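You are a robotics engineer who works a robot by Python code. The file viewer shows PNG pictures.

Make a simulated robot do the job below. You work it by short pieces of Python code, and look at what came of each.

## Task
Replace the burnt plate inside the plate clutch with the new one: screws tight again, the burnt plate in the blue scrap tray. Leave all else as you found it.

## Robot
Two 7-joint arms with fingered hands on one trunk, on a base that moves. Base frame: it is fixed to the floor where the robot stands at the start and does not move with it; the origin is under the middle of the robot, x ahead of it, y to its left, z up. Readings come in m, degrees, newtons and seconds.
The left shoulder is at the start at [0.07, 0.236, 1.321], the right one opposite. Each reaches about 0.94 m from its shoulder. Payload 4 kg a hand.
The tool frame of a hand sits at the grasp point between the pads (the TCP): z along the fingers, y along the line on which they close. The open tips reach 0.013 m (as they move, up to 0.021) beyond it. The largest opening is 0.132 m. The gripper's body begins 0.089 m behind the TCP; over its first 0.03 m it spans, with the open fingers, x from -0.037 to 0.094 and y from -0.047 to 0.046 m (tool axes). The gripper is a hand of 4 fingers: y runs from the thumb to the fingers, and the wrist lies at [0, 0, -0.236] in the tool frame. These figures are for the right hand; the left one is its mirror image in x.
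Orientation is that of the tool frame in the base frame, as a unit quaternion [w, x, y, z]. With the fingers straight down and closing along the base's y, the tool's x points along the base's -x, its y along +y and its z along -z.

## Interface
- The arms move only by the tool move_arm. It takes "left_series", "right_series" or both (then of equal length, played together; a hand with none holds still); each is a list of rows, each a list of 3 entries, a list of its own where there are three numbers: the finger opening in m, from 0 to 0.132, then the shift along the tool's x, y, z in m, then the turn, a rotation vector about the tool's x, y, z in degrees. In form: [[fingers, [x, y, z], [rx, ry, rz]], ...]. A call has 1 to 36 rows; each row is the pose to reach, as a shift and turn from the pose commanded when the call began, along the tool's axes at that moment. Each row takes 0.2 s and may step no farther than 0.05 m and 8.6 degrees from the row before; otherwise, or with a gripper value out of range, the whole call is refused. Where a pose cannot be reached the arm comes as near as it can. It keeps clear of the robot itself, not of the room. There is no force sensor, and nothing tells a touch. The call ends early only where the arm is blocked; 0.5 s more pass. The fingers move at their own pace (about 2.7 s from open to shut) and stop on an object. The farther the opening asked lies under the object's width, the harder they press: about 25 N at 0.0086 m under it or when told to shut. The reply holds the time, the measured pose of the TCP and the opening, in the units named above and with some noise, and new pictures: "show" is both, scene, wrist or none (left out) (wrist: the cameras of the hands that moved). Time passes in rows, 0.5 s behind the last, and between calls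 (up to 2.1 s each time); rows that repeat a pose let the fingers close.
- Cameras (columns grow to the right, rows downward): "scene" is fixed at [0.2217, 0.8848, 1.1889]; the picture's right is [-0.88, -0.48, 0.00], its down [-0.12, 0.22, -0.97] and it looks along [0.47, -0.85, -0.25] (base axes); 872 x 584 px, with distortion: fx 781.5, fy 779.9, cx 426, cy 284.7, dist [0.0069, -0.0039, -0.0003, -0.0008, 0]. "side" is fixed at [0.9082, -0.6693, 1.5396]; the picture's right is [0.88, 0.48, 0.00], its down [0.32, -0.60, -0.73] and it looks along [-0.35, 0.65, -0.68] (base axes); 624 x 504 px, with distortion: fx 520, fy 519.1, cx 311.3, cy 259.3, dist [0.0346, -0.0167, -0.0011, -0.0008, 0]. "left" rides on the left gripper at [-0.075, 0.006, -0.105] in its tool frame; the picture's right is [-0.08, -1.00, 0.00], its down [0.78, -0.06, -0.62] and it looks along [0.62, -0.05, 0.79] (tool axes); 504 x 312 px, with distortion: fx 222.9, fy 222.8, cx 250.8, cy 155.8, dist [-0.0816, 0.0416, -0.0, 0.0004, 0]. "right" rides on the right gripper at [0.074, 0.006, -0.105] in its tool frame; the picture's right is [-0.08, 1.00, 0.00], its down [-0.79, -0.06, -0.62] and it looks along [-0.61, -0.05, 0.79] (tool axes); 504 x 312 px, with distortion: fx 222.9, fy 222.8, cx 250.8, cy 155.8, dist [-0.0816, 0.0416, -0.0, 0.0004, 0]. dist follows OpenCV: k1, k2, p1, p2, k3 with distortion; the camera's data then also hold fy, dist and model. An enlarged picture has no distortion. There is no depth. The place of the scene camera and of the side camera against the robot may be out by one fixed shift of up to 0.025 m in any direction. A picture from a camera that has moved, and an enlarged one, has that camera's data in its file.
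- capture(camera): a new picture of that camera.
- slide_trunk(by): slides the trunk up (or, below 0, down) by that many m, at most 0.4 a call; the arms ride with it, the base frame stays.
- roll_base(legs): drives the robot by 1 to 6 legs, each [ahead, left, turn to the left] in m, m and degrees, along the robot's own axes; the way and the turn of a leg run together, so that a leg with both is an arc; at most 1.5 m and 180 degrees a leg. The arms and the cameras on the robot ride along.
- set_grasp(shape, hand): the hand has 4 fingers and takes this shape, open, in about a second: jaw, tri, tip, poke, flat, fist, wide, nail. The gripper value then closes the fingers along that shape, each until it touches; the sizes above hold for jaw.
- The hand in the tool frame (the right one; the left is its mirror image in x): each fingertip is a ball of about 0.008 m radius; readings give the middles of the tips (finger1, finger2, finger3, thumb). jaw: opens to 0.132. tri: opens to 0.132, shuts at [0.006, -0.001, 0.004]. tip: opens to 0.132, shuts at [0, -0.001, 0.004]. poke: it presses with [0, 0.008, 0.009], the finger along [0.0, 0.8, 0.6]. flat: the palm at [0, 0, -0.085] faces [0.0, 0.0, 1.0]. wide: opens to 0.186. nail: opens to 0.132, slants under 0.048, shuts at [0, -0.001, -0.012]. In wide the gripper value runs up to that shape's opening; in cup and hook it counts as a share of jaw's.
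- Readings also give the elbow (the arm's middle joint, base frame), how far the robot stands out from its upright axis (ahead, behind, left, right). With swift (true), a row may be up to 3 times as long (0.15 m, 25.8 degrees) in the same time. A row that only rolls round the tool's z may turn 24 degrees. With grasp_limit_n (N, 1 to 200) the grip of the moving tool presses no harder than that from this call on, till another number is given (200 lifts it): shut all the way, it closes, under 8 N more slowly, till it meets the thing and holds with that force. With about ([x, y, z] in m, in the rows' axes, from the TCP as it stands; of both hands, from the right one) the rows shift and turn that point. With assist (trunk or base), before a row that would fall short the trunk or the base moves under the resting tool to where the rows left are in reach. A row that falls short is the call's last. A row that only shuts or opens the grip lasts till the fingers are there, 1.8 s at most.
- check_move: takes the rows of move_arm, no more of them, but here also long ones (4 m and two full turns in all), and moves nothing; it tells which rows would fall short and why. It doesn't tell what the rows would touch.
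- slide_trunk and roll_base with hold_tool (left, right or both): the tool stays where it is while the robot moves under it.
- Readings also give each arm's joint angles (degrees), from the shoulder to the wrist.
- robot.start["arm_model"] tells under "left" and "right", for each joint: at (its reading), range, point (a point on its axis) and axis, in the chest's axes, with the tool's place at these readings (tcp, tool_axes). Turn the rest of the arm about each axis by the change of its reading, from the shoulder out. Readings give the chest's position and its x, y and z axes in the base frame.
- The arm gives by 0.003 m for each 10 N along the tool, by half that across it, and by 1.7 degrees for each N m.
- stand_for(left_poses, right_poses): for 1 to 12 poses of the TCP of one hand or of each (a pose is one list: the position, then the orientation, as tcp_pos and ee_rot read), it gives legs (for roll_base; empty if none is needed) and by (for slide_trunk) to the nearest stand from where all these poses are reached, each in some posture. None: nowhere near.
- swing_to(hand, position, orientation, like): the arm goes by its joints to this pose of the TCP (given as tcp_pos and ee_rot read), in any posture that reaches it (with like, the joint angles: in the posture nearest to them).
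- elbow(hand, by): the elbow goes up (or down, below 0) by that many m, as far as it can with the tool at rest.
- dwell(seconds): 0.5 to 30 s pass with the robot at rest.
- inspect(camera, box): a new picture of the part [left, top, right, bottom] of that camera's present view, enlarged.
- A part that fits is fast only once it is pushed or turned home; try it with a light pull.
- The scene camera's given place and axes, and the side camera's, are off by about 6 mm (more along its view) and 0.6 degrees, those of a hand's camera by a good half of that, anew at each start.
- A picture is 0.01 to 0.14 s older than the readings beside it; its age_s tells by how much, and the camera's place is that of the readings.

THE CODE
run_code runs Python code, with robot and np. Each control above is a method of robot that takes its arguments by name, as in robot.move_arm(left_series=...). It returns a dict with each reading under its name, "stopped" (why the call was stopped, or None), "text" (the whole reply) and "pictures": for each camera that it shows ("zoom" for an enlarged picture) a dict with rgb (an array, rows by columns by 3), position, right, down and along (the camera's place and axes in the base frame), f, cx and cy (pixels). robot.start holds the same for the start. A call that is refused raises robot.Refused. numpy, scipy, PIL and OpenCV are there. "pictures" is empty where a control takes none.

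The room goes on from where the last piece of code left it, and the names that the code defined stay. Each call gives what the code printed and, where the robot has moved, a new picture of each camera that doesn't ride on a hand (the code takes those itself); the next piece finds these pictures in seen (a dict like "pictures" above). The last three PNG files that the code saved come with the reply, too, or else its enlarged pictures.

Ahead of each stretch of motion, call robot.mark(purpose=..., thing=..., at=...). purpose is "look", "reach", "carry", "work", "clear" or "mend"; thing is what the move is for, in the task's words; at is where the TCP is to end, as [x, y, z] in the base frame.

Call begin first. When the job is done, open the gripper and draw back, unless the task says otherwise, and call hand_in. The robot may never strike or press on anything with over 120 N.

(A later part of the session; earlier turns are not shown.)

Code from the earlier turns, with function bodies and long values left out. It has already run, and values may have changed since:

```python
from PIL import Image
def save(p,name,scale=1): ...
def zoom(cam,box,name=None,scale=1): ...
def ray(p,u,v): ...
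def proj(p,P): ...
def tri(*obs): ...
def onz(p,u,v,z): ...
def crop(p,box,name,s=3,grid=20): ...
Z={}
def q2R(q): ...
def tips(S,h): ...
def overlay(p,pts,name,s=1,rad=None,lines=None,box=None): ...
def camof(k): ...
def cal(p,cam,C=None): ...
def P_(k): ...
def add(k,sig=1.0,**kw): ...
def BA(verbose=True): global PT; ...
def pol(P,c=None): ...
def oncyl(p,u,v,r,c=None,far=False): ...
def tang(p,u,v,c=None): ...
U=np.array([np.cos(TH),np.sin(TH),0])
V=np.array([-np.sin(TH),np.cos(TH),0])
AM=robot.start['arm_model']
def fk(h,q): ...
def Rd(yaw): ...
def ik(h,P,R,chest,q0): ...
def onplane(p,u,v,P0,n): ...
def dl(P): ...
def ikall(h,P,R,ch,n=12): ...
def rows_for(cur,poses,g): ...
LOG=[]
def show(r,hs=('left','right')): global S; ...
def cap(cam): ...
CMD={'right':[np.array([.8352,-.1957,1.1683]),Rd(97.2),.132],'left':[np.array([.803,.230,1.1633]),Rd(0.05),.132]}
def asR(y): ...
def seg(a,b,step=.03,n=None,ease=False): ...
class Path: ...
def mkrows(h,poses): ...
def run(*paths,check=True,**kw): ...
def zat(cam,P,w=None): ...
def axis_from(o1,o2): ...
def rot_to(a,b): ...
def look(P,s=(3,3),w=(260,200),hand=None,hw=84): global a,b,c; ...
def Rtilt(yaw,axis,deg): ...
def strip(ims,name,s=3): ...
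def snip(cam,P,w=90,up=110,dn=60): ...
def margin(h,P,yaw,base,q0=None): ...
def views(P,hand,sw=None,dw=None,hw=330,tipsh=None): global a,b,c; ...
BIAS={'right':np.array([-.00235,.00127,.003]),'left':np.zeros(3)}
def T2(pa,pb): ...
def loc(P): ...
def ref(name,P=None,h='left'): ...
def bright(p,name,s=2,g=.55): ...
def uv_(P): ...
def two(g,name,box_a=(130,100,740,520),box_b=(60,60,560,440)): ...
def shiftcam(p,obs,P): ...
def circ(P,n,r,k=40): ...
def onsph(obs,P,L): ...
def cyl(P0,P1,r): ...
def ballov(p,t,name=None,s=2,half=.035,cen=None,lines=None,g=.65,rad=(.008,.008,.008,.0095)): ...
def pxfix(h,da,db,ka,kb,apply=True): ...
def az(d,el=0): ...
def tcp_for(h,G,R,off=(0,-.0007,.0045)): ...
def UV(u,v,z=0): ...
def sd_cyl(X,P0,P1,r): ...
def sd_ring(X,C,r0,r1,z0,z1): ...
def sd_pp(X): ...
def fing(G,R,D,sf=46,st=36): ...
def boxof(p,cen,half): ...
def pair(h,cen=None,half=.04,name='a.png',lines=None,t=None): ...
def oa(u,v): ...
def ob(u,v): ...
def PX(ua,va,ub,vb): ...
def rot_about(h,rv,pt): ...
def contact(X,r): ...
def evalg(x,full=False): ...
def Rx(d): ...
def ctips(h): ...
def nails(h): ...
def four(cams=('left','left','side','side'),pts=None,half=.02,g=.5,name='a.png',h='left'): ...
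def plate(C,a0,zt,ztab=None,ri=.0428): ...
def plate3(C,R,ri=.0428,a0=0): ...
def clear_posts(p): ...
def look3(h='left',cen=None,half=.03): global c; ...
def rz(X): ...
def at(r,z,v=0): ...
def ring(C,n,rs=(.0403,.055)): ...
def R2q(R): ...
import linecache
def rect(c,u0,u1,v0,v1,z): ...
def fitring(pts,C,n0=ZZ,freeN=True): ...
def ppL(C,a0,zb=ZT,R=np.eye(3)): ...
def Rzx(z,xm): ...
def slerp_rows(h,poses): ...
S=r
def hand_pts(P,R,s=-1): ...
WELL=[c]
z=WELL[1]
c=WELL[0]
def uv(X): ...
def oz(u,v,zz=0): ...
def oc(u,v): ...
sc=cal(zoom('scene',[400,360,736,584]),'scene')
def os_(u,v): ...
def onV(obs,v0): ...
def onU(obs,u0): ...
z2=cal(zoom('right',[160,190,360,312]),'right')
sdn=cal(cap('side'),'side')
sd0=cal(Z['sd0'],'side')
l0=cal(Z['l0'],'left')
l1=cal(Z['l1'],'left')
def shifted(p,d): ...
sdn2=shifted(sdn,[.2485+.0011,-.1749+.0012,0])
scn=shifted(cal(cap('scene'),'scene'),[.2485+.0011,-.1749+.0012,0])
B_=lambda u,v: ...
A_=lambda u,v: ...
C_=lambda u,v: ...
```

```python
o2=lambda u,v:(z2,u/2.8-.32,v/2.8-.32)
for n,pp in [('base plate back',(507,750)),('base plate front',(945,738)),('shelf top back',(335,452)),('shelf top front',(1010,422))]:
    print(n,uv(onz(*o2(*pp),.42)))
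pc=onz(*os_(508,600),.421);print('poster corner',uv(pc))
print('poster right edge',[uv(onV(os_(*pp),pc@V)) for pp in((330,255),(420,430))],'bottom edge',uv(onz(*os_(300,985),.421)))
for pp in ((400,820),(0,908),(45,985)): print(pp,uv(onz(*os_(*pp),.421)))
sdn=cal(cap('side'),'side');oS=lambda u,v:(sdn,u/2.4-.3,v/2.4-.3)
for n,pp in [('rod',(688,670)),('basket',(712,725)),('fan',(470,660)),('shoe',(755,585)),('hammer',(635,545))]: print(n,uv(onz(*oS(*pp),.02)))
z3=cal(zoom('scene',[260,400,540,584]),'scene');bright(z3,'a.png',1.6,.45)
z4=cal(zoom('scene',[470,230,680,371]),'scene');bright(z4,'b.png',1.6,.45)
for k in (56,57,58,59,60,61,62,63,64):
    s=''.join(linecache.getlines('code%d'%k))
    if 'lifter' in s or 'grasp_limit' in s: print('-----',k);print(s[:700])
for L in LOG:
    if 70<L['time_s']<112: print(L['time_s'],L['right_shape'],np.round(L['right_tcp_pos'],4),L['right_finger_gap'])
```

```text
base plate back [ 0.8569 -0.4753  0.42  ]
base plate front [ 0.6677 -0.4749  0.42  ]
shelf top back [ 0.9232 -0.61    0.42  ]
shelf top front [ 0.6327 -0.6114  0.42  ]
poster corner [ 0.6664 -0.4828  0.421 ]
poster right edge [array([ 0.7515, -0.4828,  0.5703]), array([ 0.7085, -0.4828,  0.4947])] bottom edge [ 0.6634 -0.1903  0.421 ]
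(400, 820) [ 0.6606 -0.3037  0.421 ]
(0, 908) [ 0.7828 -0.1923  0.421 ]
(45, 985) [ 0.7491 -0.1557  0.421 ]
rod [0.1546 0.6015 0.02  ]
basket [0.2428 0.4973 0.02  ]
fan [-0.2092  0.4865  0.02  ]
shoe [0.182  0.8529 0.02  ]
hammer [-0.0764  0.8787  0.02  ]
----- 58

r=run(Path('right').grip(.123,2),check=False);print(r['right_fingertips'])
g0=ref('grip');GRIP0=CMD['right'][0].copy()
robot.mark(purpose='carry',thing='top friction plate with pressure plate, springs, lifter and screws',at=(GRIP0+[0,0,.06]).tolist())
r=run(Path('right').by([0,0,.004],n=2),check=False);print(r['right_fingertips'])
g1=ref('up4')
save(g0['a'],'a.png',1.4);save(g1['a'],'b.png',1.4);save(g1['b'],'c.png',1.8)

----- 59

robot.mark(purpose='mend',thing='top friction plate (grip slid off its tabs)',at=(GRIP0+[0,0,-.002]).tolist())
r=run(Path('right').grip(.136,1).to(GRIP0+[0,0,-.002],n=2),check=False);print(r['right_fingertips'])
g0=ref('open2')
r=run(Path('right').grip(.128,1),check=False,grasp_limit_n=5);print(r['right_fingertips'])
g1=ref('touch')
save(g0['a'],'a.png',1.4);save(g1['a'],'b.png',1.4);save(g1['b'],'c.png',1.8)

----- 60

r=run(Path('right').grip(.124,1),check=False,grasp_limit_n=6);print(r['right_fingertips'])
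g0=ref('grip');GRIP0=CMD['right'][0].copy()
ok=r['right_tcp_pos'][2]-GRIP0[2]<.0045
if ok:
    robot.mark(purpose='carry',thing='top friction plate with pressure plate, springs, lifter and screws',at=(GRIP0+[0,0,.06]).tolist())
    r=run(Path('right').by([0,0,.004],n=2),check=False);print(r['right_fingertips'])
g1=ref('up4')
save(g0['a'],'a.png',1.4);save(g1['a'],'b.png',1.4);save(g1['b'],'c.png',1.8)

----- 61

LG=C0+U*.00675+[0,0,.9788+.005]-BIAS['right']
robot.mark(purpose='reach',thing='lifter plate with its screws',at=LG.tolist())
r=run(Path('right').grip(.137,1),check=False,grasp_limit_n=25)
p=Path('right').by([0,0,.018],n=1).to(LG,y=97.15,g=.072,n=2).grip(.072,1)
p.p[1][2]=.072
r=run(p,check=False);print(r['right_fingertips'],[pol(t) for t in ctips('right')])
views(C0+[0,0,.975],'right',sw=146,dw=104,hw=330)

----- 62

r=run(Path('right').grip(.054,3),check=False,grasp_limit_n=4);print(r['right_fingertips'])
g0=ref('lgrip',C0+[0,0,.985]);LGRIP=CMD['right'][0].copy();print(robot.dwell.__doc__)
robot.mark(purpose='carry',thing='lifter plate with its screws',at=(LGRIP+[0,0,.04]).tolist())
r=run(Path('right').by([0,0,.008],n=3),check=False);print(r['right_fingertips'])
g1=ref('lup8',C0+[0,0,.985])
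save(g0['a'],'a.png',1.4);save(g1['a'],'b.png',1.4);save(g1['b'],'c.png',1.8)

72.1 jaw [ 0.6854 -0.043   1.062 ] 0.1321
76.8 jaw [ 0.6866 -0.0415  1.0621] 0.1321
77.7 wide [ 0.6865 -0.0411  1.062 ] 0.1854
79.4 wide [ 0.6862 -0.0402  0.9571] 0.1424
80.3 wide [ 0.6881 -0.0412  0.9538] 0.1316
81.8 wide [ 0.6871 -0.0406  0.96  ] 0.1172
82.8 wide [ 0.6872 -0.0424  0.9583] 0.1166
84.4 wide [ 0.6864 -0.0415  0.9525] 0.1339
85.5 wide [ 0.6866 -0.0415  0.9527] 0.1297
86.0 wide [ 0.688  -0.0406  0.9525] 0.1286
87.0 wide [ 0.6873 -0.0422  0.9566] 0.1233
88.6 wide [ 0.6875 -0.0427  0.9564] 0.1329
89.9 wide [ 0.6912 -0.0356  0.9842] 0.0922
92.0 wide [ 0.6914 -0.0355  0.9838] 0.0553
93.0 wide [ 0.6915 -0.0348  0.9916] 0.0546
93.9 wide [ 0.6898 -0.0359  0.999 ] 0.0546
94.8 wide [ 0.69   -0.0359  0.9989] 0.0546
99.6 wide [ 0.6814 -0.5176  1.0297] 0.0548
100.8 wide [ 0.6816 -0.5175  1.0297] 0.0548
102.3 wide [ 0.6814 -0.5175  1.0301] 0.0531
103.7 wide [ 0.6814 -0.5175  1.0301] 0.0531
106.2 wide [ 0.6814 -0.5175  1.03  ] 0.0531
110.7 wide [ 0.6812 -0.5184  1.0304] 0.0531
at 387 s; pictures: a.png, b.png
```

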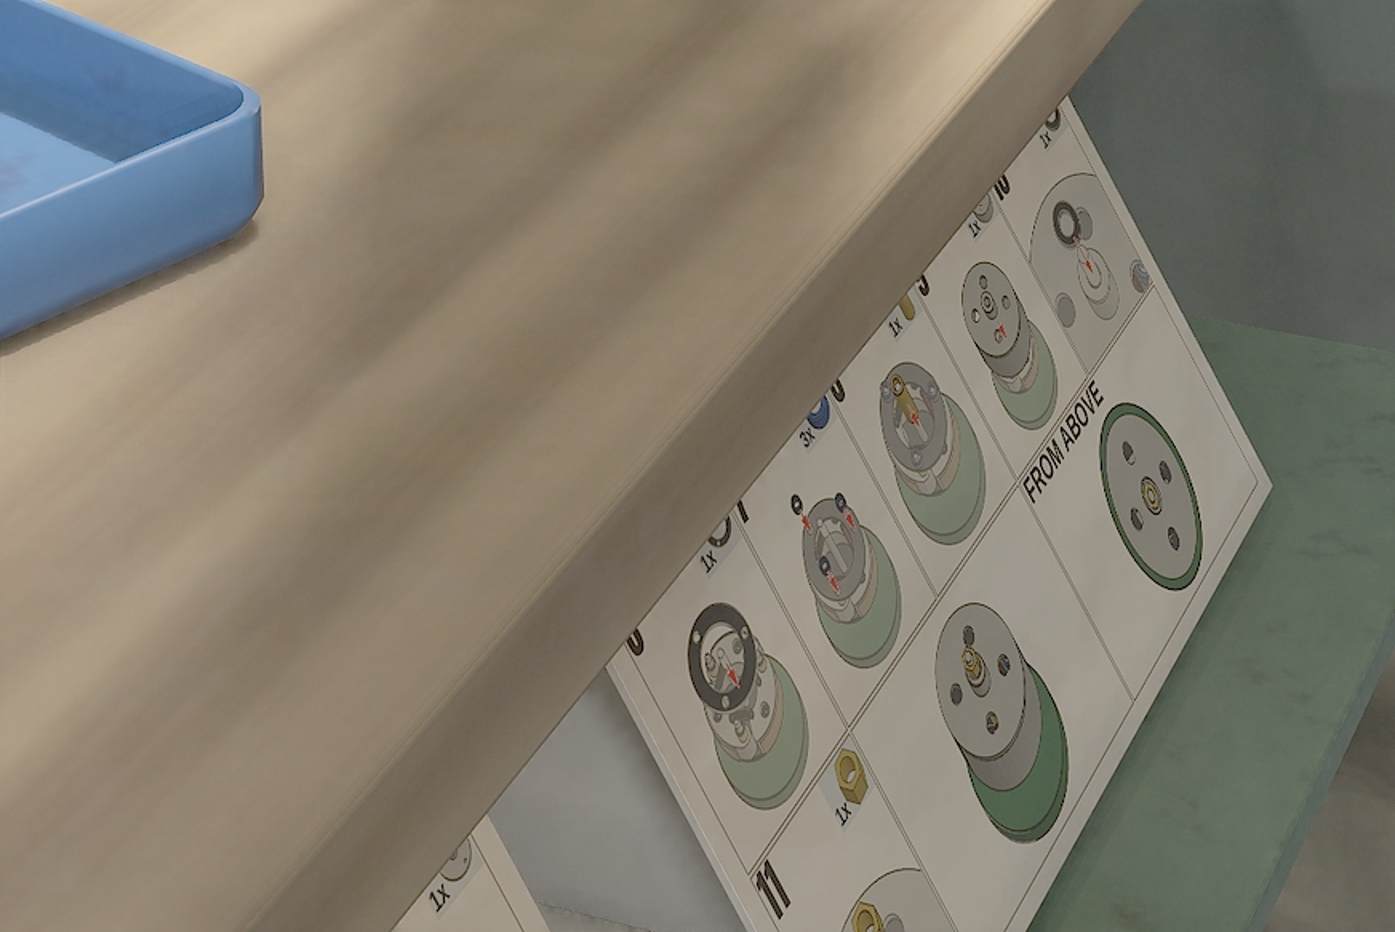

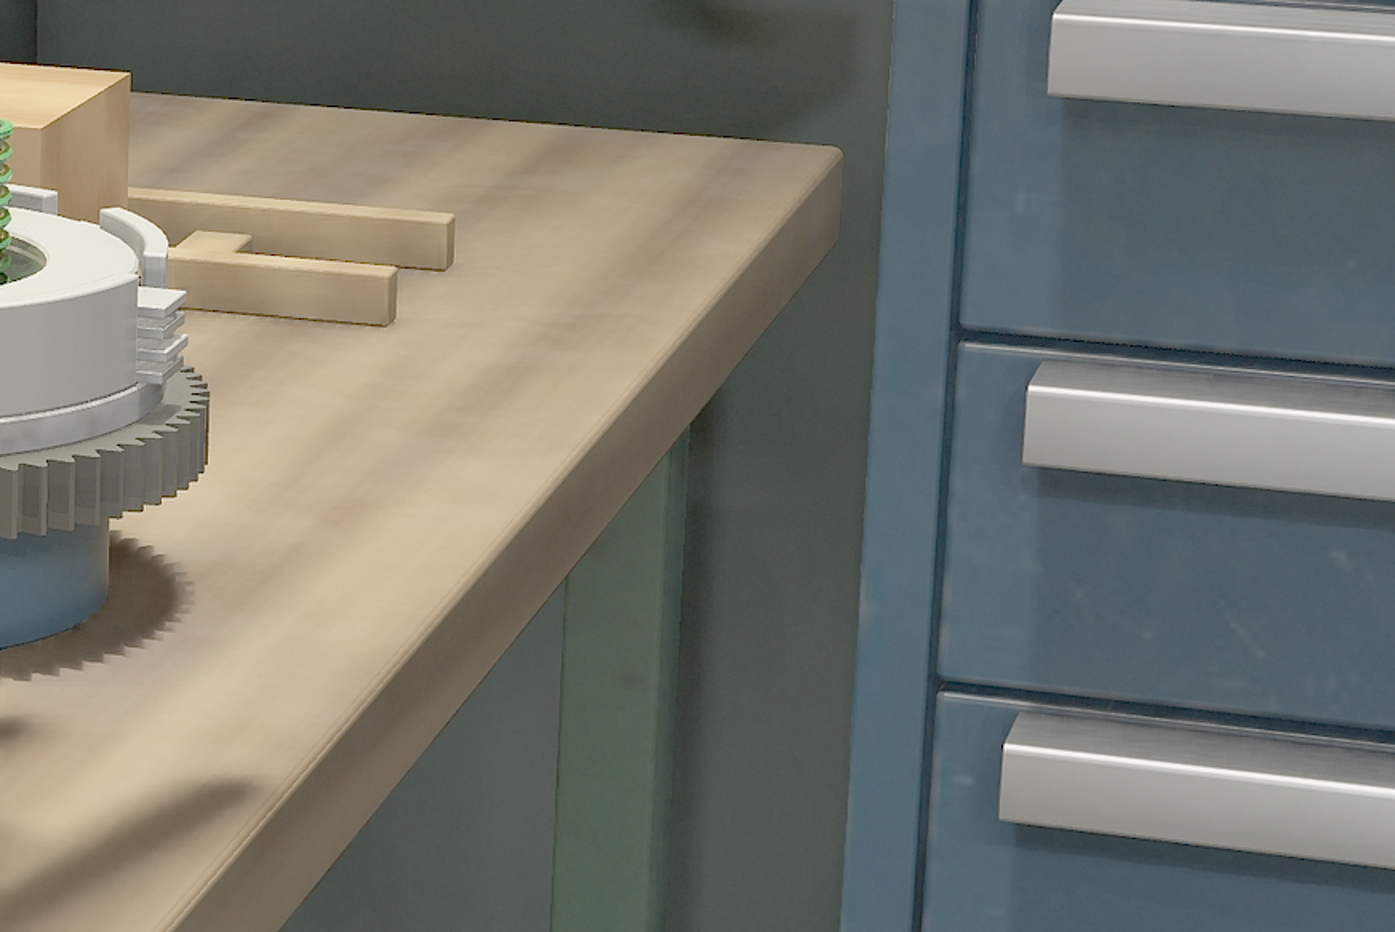

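```python
def chain(h,q):
    m=AM[h];R=np.eye(3);t=np.zeros(3);P=[];A=[]
    for i in range(7):
        ax=np.array(m['axis'][i]);ax=ax/np.linalg.norm(ax);p=np.array(m['point'][i])
        P.append(R@p+t);A.append(R@ax)
        a_=np.radians(q[i]-m['at'][i]);K=np.array([[0,-ax[2],ax[1]],[ax[2],0,-ax[0]],[-ax[1],ax[0],0]]);Ri=np.eye(3)+np.sin(a_)*K+(1-np.cos(a_))*K@K
        t=t+R@(p-Ri@p);R=R@Ri
    Rt=R@np.array(m['tool_axes']).T;u_,_,v_=np.linalg.svd(Rt)
    return np.array(P),np.array(A),R@np.array(m['tcp'])+t,u_@v_
def jac(h,q):
    P,A,T,R=chain(h,q);return np.r_[np.cross(A,T-P).T,A.T]
def nullv(h,q):
    n=np.linalg.svd(jac(h,q))[2][-1];return n*np.sign(n[2] if abs(n[2])>1e-6 else 1)
P,A,T,R=chain('left',np.array([0,0,0,0,0,0,0.]));print(P.round(3),A.round(2),T.round(3),R.round(2))
D=[]
for L in LOG:
    for h in('left','right'):
        q=np.array(L[h+'_joint angles'])
        if q[2]<-30 and (not D or min(np.abs(q-d[1]).max() for d in D if True)>2.5): D.append((h,q,L['time_s']))
print(len(D))
for h,q,t in D: print(h[0],t,q.round(0).astype(int).tolist(),nullv(h,q).round(2).tolist())
```

```text
[[ 0.065  0.163  0.   ]
 [ 0.065  0.236  0.   ]
 [ 0.065  0.236 -0.104]
 [ 0.098  0.236 -0.347]
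 [ 0.067  0.236 -0.627]
 [ 0.068  0.236 -0.706]
 [ 0.068  0.236 -0.761]] [[ 0. -1.  0.]
 [ 1. -0.  0.]
 [-0.  0.  1.]
 [-0. -1.  0.]
 [ 1. -0.  0.]
 [-0. -1.  0.]
 [-0.  0.  1.]] [ 0.069  0.236 -0.942] [[ 0.  1.  0.]
 [ 1. -0. -0.]
 [-0.  0. -1.]]
83
l 6.5 [123, 29, -118, 83, -84, 29, -132] [-0.36, 0.13, 0.64, -0.14, -0.5, -0.38, -0.18]
r 6.5 [126, 19, -128, 74, -76, 39, -48] [-0.29, 0.14, 0.57, -0.18, -0.56, -0.37, -0.29]
r 12.1 [112, 19, -128, 73, -67, 29, -44] [-0.28, 0.15, 0.59, -0.17, -0.54, -0.35, -0.32]
r 16.2 [121, 17, -129, 71, -72, 37, -47] [-0.27, 0.14, 0.57, -0.19, -0.56, -0.37, -0.32]
r 19.4 [127, 13, -115, 99, -68, 34, -13] [-0.39, 0.14, 0.53, -0.11, -0.63, -0.28, -0.23]
l 26.7 [84, 59, -107, 117, -6, 20, -111] [-0.54, 0.08, 0.72, -0.0, -0.41, -0.01, -0.15]
l 28.1 [84, 56, -106, 116, -6, 18, -111] [-0.53, 0.08, 0.71, -0.0, -0.43, -0.01, -0.16]
l 32.7 [123, 41, -119, 121, -72, 18, 54] [-0.48, 0.19, 0.65, -0.05, -0.53, -0.16, -0.1]
r 43.8 [127, 14, -110, 108, -68, 32, -4] [-0.43, 0.12, 0.53, -0.09, -0.64, -0.24, -0.2]
r 49.8 [128, 20, -113, 111, -68, 31, -8] [-0.44, 0.15, 0.56, -0.08, -0.62, -0.22, -0.17]
l 58.5 [87, 63, -116, 136, 5, -6, 26] [-0.59, 0.13, 0.72, 0.0, -0.35, 0.0, -0.06]
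r 58.5 [127, 21, -109, 110, -73, 32, 158] [-0.45, 0.12, 0.57, -0.08, -0.61, -0.24, -0.16]
l 59.7 [88, 58, -116, 134, 6, -9, 28] [-0.57, 0.15, 0.71, 0.0, -0.39, 0.01, -0.08]
l 65.2 [124, 22, -114, 120, -66, 22, 73] [-0.47, 0.17, 0.56, -0.06, -0.62, -0.18, -0.14]
r 65.2 [122, 15, -135, 72, -66, 42, -45] [-0.25, 0.14, 0.53, -0.19, -0.6, -0.32, -0.37]
l 67.4 [130, 39, -123, 127, -67, 21, 30] [-0.48, 0.23, 0.62, -0.04, -0.55, -0.13, -0.09]
r 67.4 [111, 19, -127, 69, -68, 31, -47] [-0.27, 0.13, 0.58, -0.18, -0.54, -0.36, -0.34]
r 72.1 [117, 16, -114, 107, -67, 20, -12] [-0.43, 0.16, 0.55, -0.08, -0.61, -0.25, -0.19]
l 76.8 [145, 70, -137, 129, -84, 17, 0] [-0.56, 0.2, 0.72, -0.03, -0.34, -0.09, -0.03]
r 76.8 [114, -11, -107, 88, -69, 24, -2] [-0.41, 0.09, 0.45, -0.14, -0.63, -0.36, -0.28]
r 79.4 [103, -13, -114, 85, -64, 15, -2] [-0.4, 0.15, 0.46, -0.13, -0.6, -0.36, -0.31]
r 89.9 [105, -14, -112, 84, -66, 17, 1] [-0.4, 0.12, 0.46, -0.14, -0.6, -0.38, -0.3]
l 99.6 [117, 30, -125, 123, -60, 9, 35] [-0.45, 0.26, 0.59, -0.04, -0.58, -0.15, -0.13]
r 99.6 [121, 64, -124, 122, -78, 8, -42] [-0.55, 0.16, 0.72, -0.04, -0.36, -0.12, -0.06]
l 100.8 [113, 29, -127, 121, -59, 5, 35] [-0.44, 0.28, 0.59, -0.05, -0.58, -0.16, -0.14]
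l 110.7 [103, 61, -125, 125, -67, -8, 9] [-0.54, 0.18, 0.72, -0.03, -0.37, -0.1, -0.07]
l 114.7 [114, 63, -122, 130, -76, 2, 12] [-0.57, 0.15, 0.72, -0.02, -0.36, -0.08, -0.04]
l 116.7 [103, 88, -128, 117, -47, 9, -42] [-0.69, 0.02, 0.72, -0.0, -0.05, -0.01, -0.02]
l 121.3 [105, 52, -137, 109, -82, -13, -20] [-0.42, 0.28, 0.69, -0.07, -0.44, -0.24, -0.1]
l 123.8 [109, 52, -137, 112, -84, -10, -19] [-0.43, 0.28, 0.69, -0.06, -0.45, -0.22, -0.09]
l 127.0 [104, 32, -134, 132, -74, -31, -38] [-0.43, 0.36, 0.58, -0.03, -0.56, -0.13, -0.09]
l 128.6 [103, 32, -134, 130, -73, -32, -40] [-0.43, 0.37, 0.59, -0.04, -0.55, -0.14, -0.1]
l 132.8 [100, 85, -126, 91, -54, 38, -74] [-0.66, 0.03, 0.74, -0.02, -0.11, -0.04, -0.06]
l 135.4 [104, 87, -121, 100, -63, 25, -69] [-0.69, 0.02, 0.73, -0.01, -0.06, -0.02, -0.02]
l 136.8 [107, 75, -116, 124, -80, -2, -35] [-0.63, 0.08, 0.74, -0.02, -0.21, -0.07, -0.03]
l 140.4 [104, 68, -115, 126, -77, -3, -31] [-0.59, 0.1, 0.74, -0.02, -0.29, -0.08, -0.04]
l 142.4 [96, 62, -118, 123, -66, -11, -78] [-0.56, 0.14, 0.73, -0.03, -0.35, -0.1, -0.08]
l 146.4 [92, 62, -116, 107, -64, 14, -87] [-0.53, 0.11, 0.73, -0.05, -0.37, -0.15, -0.12]
l 150.2 [92, 59, -116, 105, -66, 15, -87] [-0.51, 0.12, 0.73, -0.06, -0.39, -0.17, -0.13]
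l 164.2 [94, 75, -118, 119, -68, -11, -44] [-0.62, 0.09, 0.75, -0.02, -0.21, -0.07, -0.05]
l 166.3 [97, 76, -116, 121, -72, -9, -42] [-0.63, 0.07, 0.74, -0.02, -0.19, -0.06, -0.04]
l 168.5 [113, 56, -120, 128, -74, 4, -14] [-0.54, 0.17, 0.7, -0.03, -0.42, -0.11, -0.06]
l 172.3 [102, 33, -116, 119, -68, 0, 1] [-0.48, 0.19, 0.63, -0.05, -0.54, -0.18, -0.12]
l 188.3 [101, 58, -124, 118, -65, -6, -61] [-0.52, 0.19, 0.72, -0.04, -0.39, -0.13, -0.1]
l 204.7 [112, 46, -117, 133, -72, 4, 0] [-0.52, 0.18, 0.66, -0.03, -0.49, -0.09, -0.06]
l 208.7 [104, 32, -117, 130, -68, -5, 11] [-0.5, 0.21, 0.61, -0.04, -0.56, -0.12, -0.09]
l 211.5 [102, 28, -120, 136, -69, -20, 21] [-0.5, 0.26, 0.58, -0.03, -0.58, -0.1, -0.07]
l 215.1 [102, 32, -117, 128, -67, -2, 9] [-0.5, 0.21, 0.61, -0.04, -0.56, -0.13, -0.09]
l 220.7 [105, 31, -117, 134, -69, -10, 17] [-0.51, 0.22, 0.59, -0.03, -0.57, -0.1, -0.07]
l 225.2 [96, 66, -123, 136, -67, -24, -18] [-0.59, 0.15, 0.73, -0.01, -0.31, -0.05, -0.04]
l 231.6 [111, 34, -113, 122, -72, 9, 3] [-0.49, 0.16, 0.63, -0.05, -0.55, -0.17, -0.1]
l 239.0 [105, 33, -116, 120, -68, 2, 2] [-0.48, 0.19, 0.62, -0.05, -0.54, -0.18, -0.12]
l 244.4 [99, 71, -125, 70, -66, 11, -44] [-0.48, 0.09, 0.77, -0.09, -0.27, -0.23, -0.18]
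l 248.6 [119, 85, -124, 111, -85, 1, -30] [-0.67, 0.04, 0.73, -0.01, -0.09, -0.04, -0.02]
r 248.6 [99, 28, -122, 105, -60, 0, -23] [-0.42, 0.23, 0.63, -0.07, -0.53, -0.23, -0.21]
r 256.1 [101, -13, -110, 84, -68, 13, 0] [-0.41, 0.12, 0.47, -0.14, -0.58, -0.39, -0.3]
l 267.8 [96, 65, -123, 133, -67, -20, -18] [-0.58, 0.16, 0.72, -0.02, -0.33, -0.06, -0.05]
l 270.6 [96, 64, -122, 132, -68, -16, -19] [-0.57, 0.16, 0.72, -0.02, -0.34, -0.07, -0.05]
r 277.0 [124, 63, -127, 122, -76, 9, -42] [-0.54, 0.18, 0.72, -0.04, -0.37, -0.12, -0.06]
l 278.8 [102, 31, -118, 132, -68, -13, 12] [-0.5, 0.23, 0.6, -0.03, -0.56, -0.12, -0.08]
l 283.8 [114, 59, -124, 125, -73, 3, -56] [-0.54, 0.18, 0.71, -0.03, -0.39, -0.11, -0.07]
l 301.6 [114, 60, -124, 124, -72, 3, -48] [-0.54, 0.18, 0.71, -0.03, -0.39, -0.11, -0.07]
l 306.0 [102, 58, -124, 120, -66, -6, -48] [-0.52, 0.19, 0.71, -0.04, -0.39, -0.13, -0.1]
l 312.2 [111, 33, -115, 122, -70, 8, 35] [-0.49, 0.18, 0.62, -0.05, -0.55, -0.17, -0.11]
l 315.8 [106, 32, -117, 120, -67, 3, 33] [-0.48, 0.2, 0.62, -0.05, -0.55, -0.18, -0.12]
l 321.1 [106, 37, -117, 119, -64, 7, 28] [-0.48, 0.19, 0.64, -0.05, -0.53, -0.16, -0.13]
l 326.5 [106, 33, -117, 117, -68, 8, 30] [-0.47, 0.19, 0.62, -0.06, -0.55, -0.19, -0.13]
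l 329.3 [105, 33, -117, 113, -67, 14, 26] [-0.45, 0.18, 0.63, -0.06, -0.55, -0.2, -0.15]
l 330.4 [105, 32, -117, 114, -67, 11, 28] [-0.46, 0.19, 0.62, -0.06, -0.55, -0.2, -0.14]
l 337.1 [106, 75, -126, 111, -70, -3, -18] [-0.6, 0.11, 0.75, -0.03, -0.22, -0.1, -0.06]
l 343.1 [112, 29, -115, 123, -68, 9, -9] [-0.49, 0.19, 0.6, -0.05, -0.57, -0.16, -0.11]
l 346.9 [108, 28, -118, 122, -66, 4, -10] [-0.47, 0.21, 0.6, -0.05, -0.57, -0.17, -0.12]
l 351.3 [107, 79, -127, 107, -70, -3, -26] [-0.62, 0.09, 0.75, -0.02, -0.17, -0.09, -0.06]
l 357.7 [111, 33, -114, 116, -71, 10, 58] [-0.47, 0.17, 0.63, -0.06, -0.55, -0.2, -0.12]
l 360.1 [107, 32, -118, 115, -67, 6, 57] [-0.46, 0.2, 0.62, -0.06, -0.54, -0.2, -0.14]
l 365.3 [112, 78, -129, 124, -72, -4, 48] [-0.63, 0.1, 0.74, -0.02, -0.19, -0.06, -0.04]
l 369.3 [96, 76, -123, 119, -64, -10, 46] [-0.62, 0.1, 0.75, -0.02, -0.21, -0.07, -0.06]
l 377.6 [47, 72, -90, 104, 2, 57, 141] [-0.53, 0.0, 0.71, 0.0, -0.41, 0.0, -0.2]
l 379.0 [50, 71, -94, 102, 4, 57, 139] [-0.52, 0.02, 0.71, 0.0, -0.43, 0.01, -0.22]
l 381.9 [48, 68, -94, 98, 5, 58, 138] [-0.47, 0.02, 0.68, 0.01, -0.49, 0.01, -0.26]
l 383.1 [49, 76, -92, 104, 3, 60, 140] [-0.57, 0.01, 0.72, 0.0, -0.36, 0.0, -0.18]
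l 386.6 [123, 69, -122, 140, -81, 7, 63] [-0.6, 0.13, 0.73, -0.01, -0.3, -0.03, -0.01]
r 386.6 [92, 46, -125, 57, -66, -17, -82] [-0.3, 0.16, 0.75, -0.1, -0.21, -0.42, -0.31]
at 387 s; pictures: none, as the robot has not moved
```

```python
ITEM=dict(L=UV(.806,-.897,.01),s1=UV(.615,-1.032,.004),s2=UV(.637,-.863,.004),s3=UV(.783,-.980,.004))
ims=[];ZI={}
for k,X in ITEM.items():
    q=zat('right',X,84);ZI[k]=q;u,v=proj(q,X)[0];w=55 if k=='L' else 20
    im=Image.fromarray((((q['rgb']/255.)**.45)*255).astype(np.uint8)).crop((int(u-w),int(v-w),int(u+w),int(v+w))).resize((600,600),Image.BICUBIC);ims.append(im)
    print(k,int(u-w),int(v-w),600/(2*w),'px U',(proj(q,X+U*.01)[0]-[u,v]).round(1),'px V',(proj(q,X+V*.01)[0]-[u,v]).round(1))
o=Image.new('RGB',(1200,1200))
for k,im in enumerate(ims): o.paste(im,(600*(k%2),600*(k//2)))
o.save('a.png')
ims=[]
for k in ('s1','s2'):
    q=zat('scene',ITEM[k]);u,v=proj(q,ITEM[k])[0];w=35
    ims.append(Image.fromarray((((q['rgb']/255.)**.4)*255).astype(np.uint8)).crop((int(u-w),int(v-w),int(u+w),int(v+w))).resize((600,600),Image.BICUBIC))
o=Image.new('RGB',(1200,600));o.paste(ims[0],(0,0));o.paste(ims[1],(600,0));o.save('b.png')
```

```text
L 194 101 5.454545454545454 px U [-12.6   0.8] px V [ 0.8 12.6]
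s1 231 137 15.0 px U [-12.7   0.9] px V [ 0.7 12.7]
s2 229 136 15.0 px U [-12.7   0.8] px V [ 0.7 12.6]
s3 234 138 15.0 px U [-12.6   0.8] px V [ 0.8 12.6]
at 387 s; pictures: a.png, b.png
```

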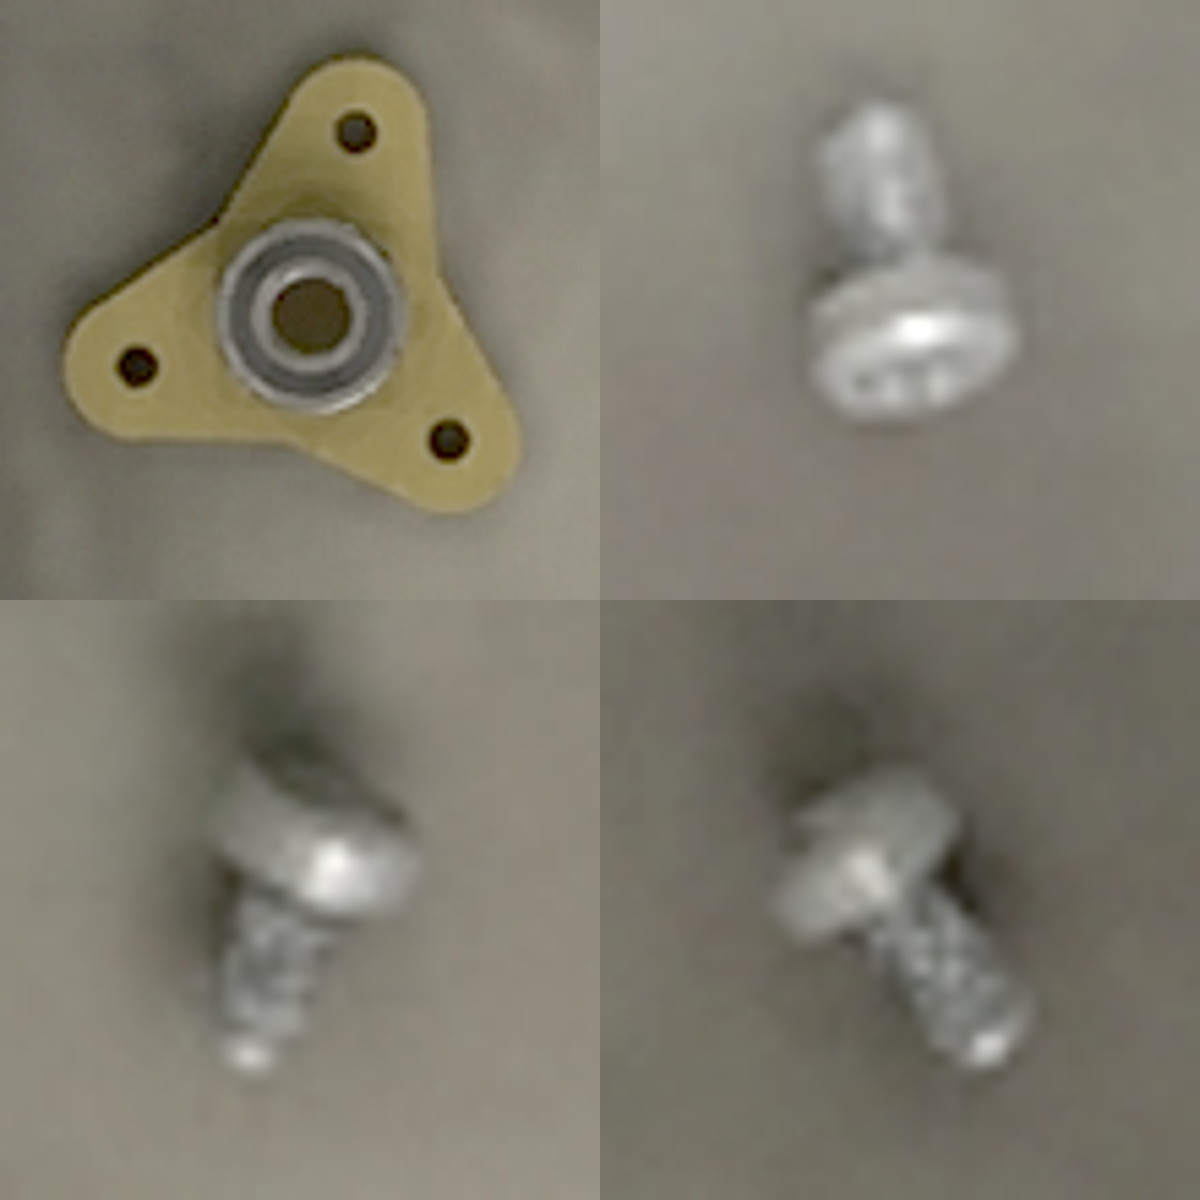

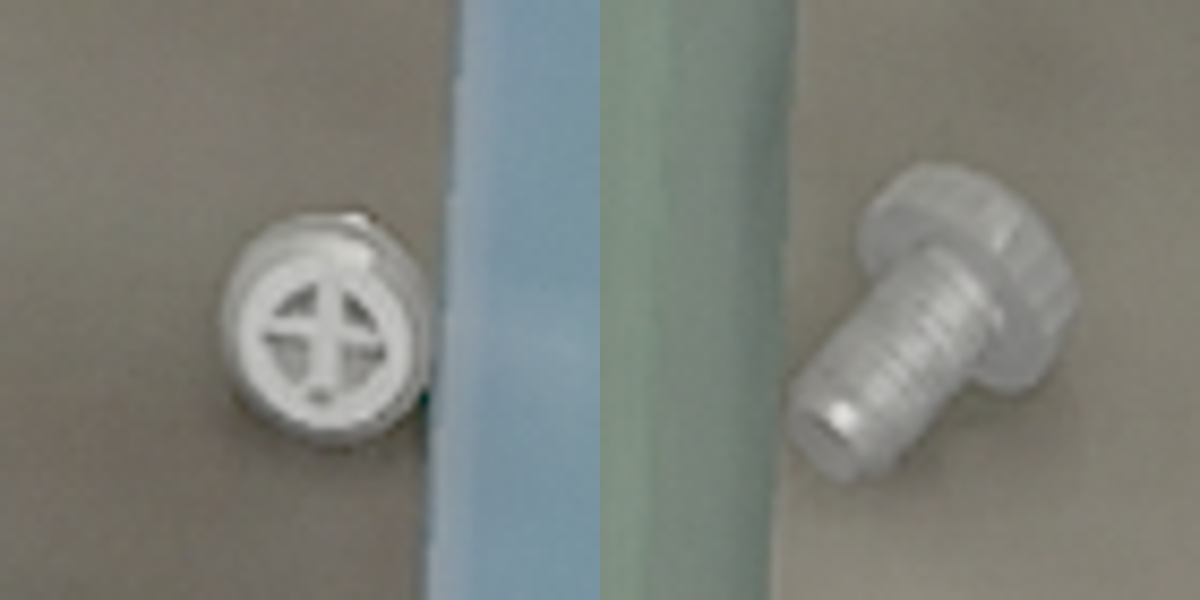

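```python
import inspect as _ins, linecache
print(AM['left'])
print(ITEM)
print(list(WELL.keys()) if isinstance(WELL,dict) else len(WELL))
import time,os; print(os.cpu_count())
try:
    import numba;print('numba')
except Exception as e: print(e)
try:
    import matplotlib;print('mpl')
except Exception as e: print(e)
```

```text
{'at': [123.18, 29.4, -117.9, 82.8, -83.73, 29.37, -132.04], 'range': [[-66.0, 170.0], [-23.0, 147.0], [-147.0, 147.0], [2.0, 144.0], [-84.0, 84.0], [-115.0, 115.0], [-172.0, 172.0]], 'point': [[0.0651, 0.1626, 0.0005], [0.0651, 0.2359, 0.0005], [0.1409, 0.287, 0.0504], [0.3372, 0.3823, 0.1622], [0.5553, 0.2038, 0.1524], [0.5843, 0.2296, 0.0842], [0.5847, 0.2295, 0.0292]], 'axis': [[0.0, -1.0, 0.0003], [-0.5504, 0.0002, 0.8349], [-0.7274, -0.491, -0.4794], [0.2946, 0.4075, -0.8644], [-0.644, -0.5837, -0.4946], [-0.6696, 0.7427, -0.0045], [-0.0066, 0.0002, 1.0]], 'slides': [False, False, False, False, False, False, False], 'tcp': [0.5858, 0.2295, -0.1522], 'tool_axes': [[-1.0, 0.0001, -0.0066], [0.0001, 1.0, -0.0002], [0.0066, -0.0002, -1.0]]}
{'L': array([ 0.9114, -0.7897,  0.01  ]), 's1': array([ 0.7387, -0.9474,  0.004 ]), 's2': array([ 0.7395, -0.777 ,  0.004 ]), 's3': array([ 0.8989, -0.8749,  0.004 ])}
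2
2
No module named 'numba'
No module named 'matplotlib'
at 387 s; pictures: none, as the robot has not moved
```

```python
save(cap('scene'),'a.png',1.5);save(cap('side'),'b.png',1.5);save(cap('right'),'c.png',2)
```

```text
at 387 s; pictures: a.png, b.png, c.png
```

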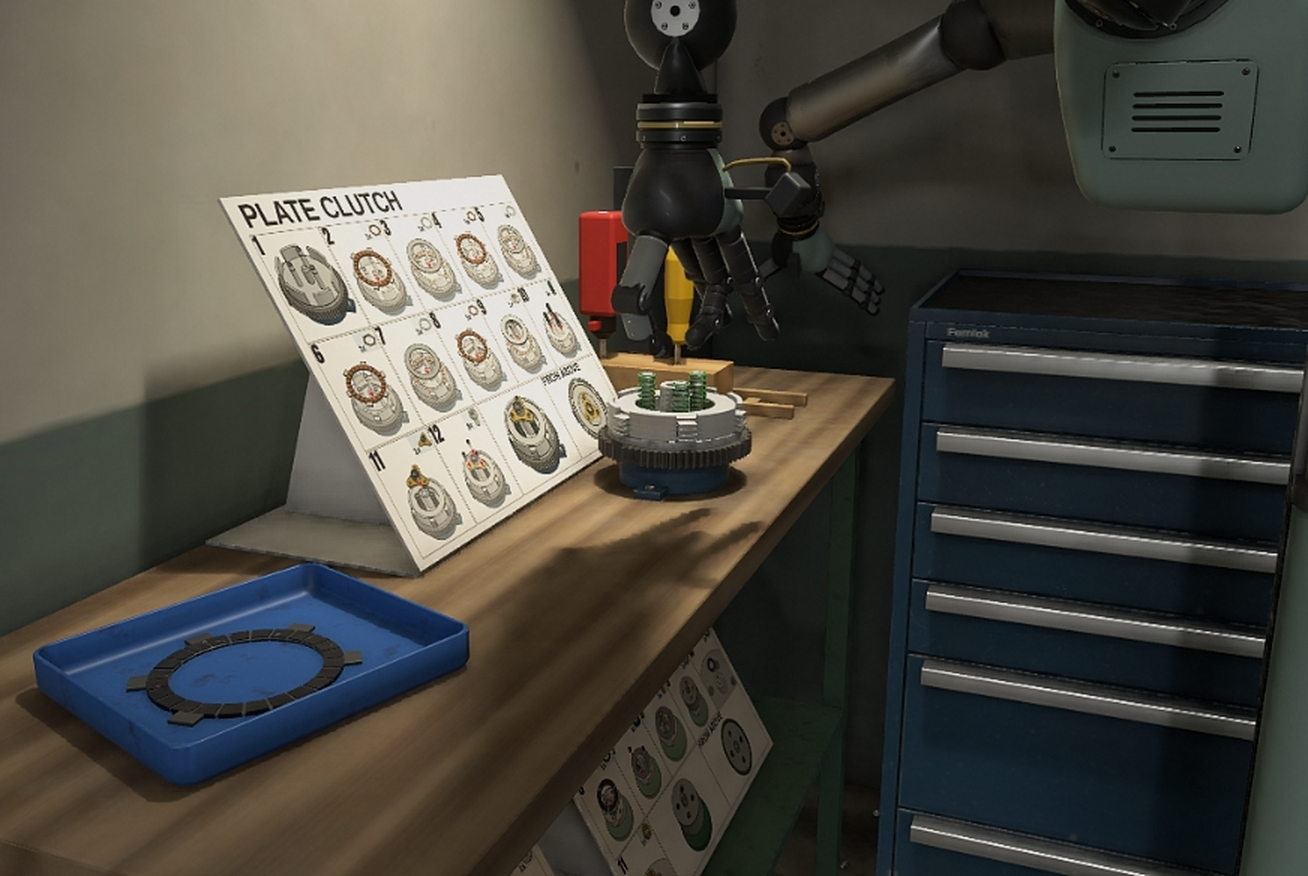

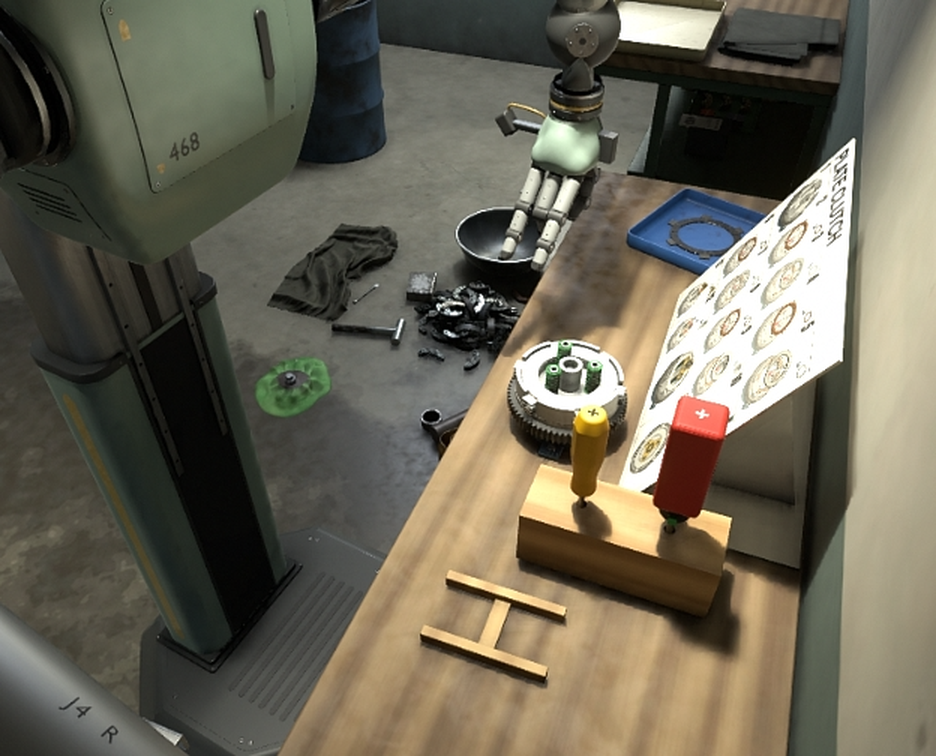

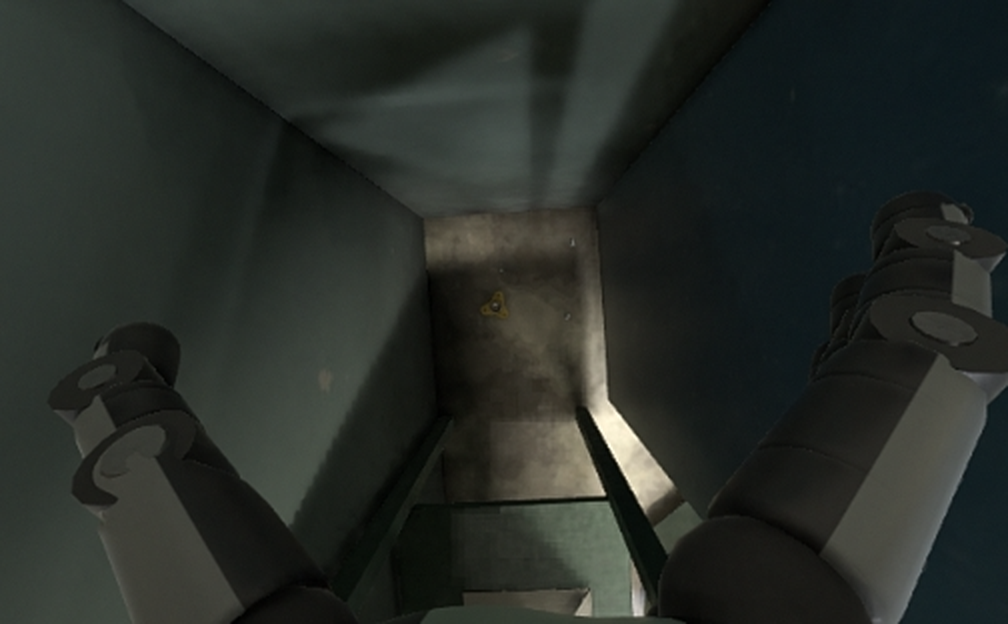

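```python
Pn=CMD['left'][0]+BIAS['left']+np.array([0,0,.012])
a=zat('scene',Pn,w=90);bright(a,'a.png',1.2,.6)
b=zat('side',Pn,w=80);bright(b,'b.png',1.5,.7)
c=zat('right',ITEM['L'],w=40);bright(c,'c.png',1.6,.55)
print([k for k in Z.keys()])
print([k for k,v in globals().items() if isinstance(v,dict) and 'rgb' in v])
```

```text
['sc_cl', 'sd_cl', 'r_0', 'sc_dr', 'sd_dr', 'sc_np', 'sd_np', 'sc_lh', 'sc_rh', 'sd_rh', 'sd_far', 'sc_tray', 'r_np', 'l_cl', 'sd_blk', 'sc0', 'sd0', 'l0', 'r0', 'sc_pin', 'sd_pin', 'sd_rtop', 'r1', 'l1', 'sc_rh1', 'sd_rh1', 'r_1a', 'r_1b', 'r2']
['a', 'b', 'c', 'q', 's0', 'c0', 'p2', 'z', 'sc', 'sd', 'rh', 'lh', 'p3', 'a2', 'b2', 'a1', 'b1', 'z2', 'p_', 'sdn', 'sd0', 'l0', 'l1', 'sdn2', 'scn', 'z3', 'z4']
at 387 s; pictures: a.png, b.png, c.png
```

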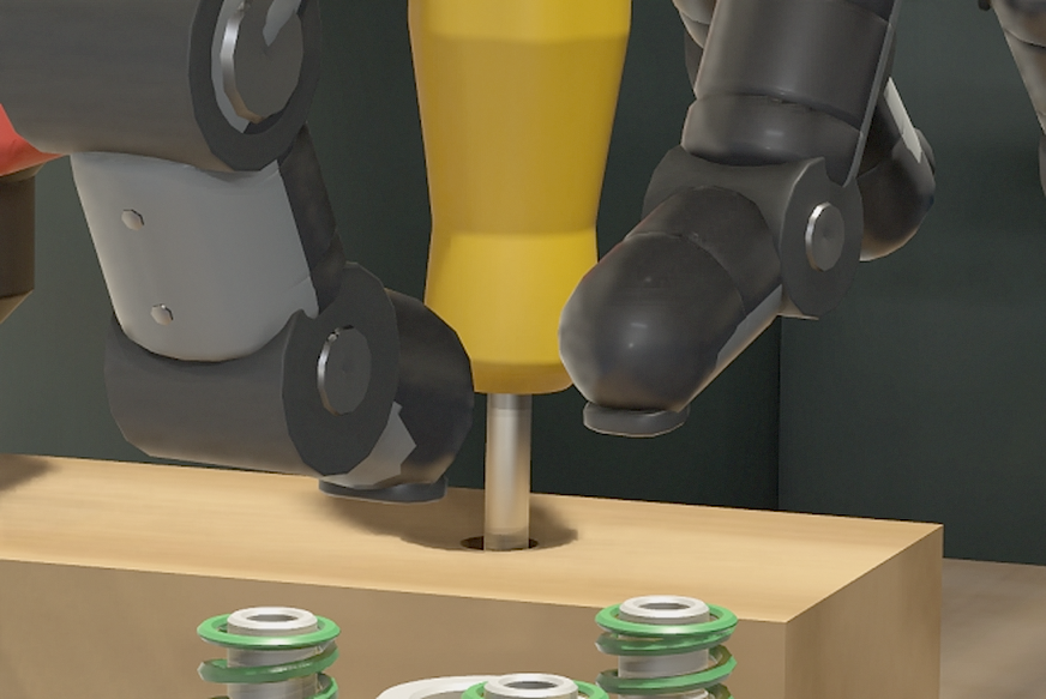

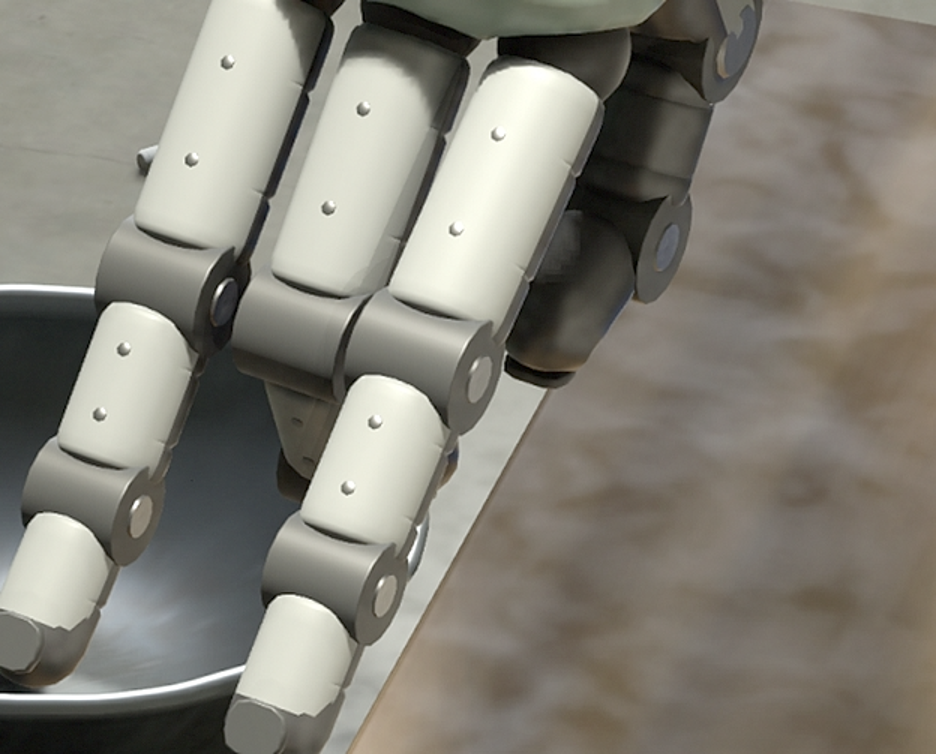

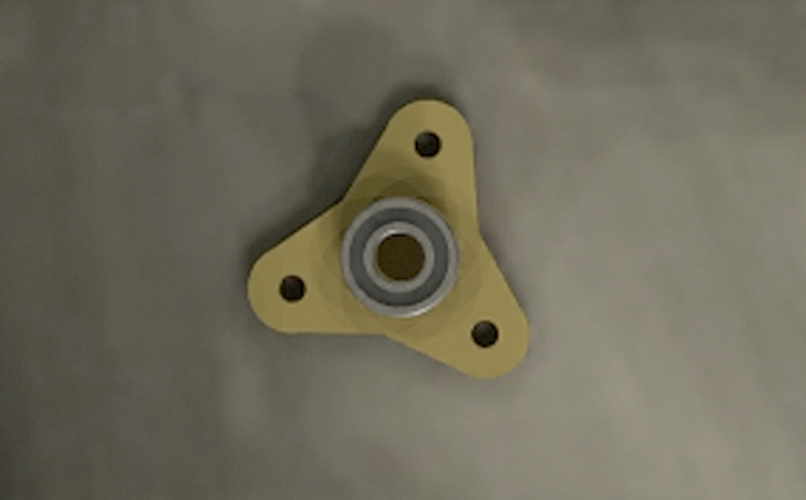

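```python
bright(Z['sc_lh'],'a.png',1.0,.6);bright(Z['sc_rh1'],'b.png',1.0,.6);bright(Z['sc_rh'],'c.png',1.0,.6)
n=0
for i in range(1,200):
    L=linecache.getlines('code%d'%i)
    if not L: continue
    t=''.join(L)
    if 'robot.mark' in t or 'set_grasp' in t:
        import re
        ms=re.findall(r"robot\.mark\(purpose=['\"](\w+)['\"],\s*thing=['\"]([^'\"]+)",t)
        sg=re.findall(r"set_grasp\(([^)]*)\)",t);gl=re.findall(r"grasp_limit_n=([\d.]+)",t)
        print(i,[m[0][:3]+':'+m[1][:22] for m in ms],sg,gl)
```

```text
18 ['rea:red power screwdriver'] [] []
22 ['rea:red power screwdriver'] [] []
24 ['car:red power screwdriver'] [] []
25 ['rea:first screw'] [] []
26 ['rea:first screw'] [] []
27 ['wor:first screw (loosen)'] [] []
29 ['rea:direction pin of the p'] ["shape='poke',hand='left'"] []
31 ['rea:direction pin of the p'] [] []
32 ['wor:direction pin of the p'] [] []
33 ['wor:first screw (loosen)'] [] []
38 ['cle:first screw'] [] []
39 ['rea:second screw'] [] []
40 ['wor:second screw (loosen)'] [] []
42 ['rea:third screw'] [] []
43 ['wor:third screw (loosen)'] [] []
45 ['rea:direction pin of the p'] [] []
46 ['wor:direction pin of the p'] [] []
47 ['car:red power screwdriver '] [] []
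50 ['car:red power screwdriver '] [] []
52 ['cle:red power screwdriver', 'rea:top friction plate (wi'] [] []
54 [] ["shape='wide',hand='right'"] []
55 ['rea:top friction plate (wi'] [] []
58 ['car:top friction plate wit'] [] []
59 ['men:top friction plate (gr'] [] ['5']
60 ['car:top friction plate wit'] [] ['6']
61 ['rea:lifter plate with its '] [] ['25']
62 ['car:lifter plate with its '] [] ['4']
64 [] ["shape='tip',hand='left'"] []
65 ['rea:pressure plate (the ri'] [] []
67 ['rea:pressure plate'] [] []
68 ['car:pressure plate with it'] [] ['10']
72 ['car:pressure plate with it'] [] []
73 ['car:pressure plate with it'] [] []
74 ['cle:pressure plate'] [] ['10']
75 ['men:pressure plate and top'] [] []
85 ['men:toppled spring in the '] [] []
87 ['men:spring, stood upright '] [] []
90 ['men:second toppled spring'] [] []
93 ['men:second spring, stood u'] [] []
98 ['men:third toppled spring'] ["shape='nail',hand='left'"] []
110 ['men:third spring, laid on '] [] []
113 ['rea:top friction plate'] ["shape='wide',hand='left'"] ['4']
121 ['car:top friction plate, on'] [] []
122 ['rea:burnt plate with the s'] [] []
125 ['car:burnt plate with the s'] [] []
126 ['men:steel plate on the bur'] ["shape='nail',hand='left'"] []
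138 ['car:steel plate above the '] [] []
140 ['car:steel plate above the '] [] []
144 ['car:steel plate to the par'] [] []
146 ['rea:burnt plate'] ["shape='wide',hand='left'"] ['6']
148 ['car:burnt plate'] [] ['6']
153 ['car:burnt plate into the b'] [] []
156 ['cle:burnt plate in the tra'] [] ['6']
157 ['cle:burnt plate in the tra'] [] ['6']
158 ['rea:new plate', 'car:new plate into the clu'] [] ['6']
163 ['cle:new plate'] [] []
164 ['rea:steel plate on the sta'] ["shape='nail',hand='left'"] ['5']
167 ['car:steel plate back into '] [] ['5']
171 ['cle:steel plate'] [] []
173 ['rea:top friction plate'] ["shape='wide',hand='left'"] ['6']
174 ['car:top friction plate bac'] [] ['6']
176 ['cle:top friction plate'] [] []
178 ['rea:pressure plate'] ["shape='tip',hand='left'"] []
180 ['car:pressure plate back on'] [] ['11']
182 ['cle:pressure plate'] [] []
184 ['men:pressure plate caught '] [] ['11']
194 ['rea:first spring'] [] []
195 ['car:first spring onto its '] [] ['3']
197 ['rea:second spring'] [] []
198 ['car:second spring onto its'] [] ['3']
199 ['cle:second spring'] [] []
at 387 s; pictures: a.png, b.png, c.png
```

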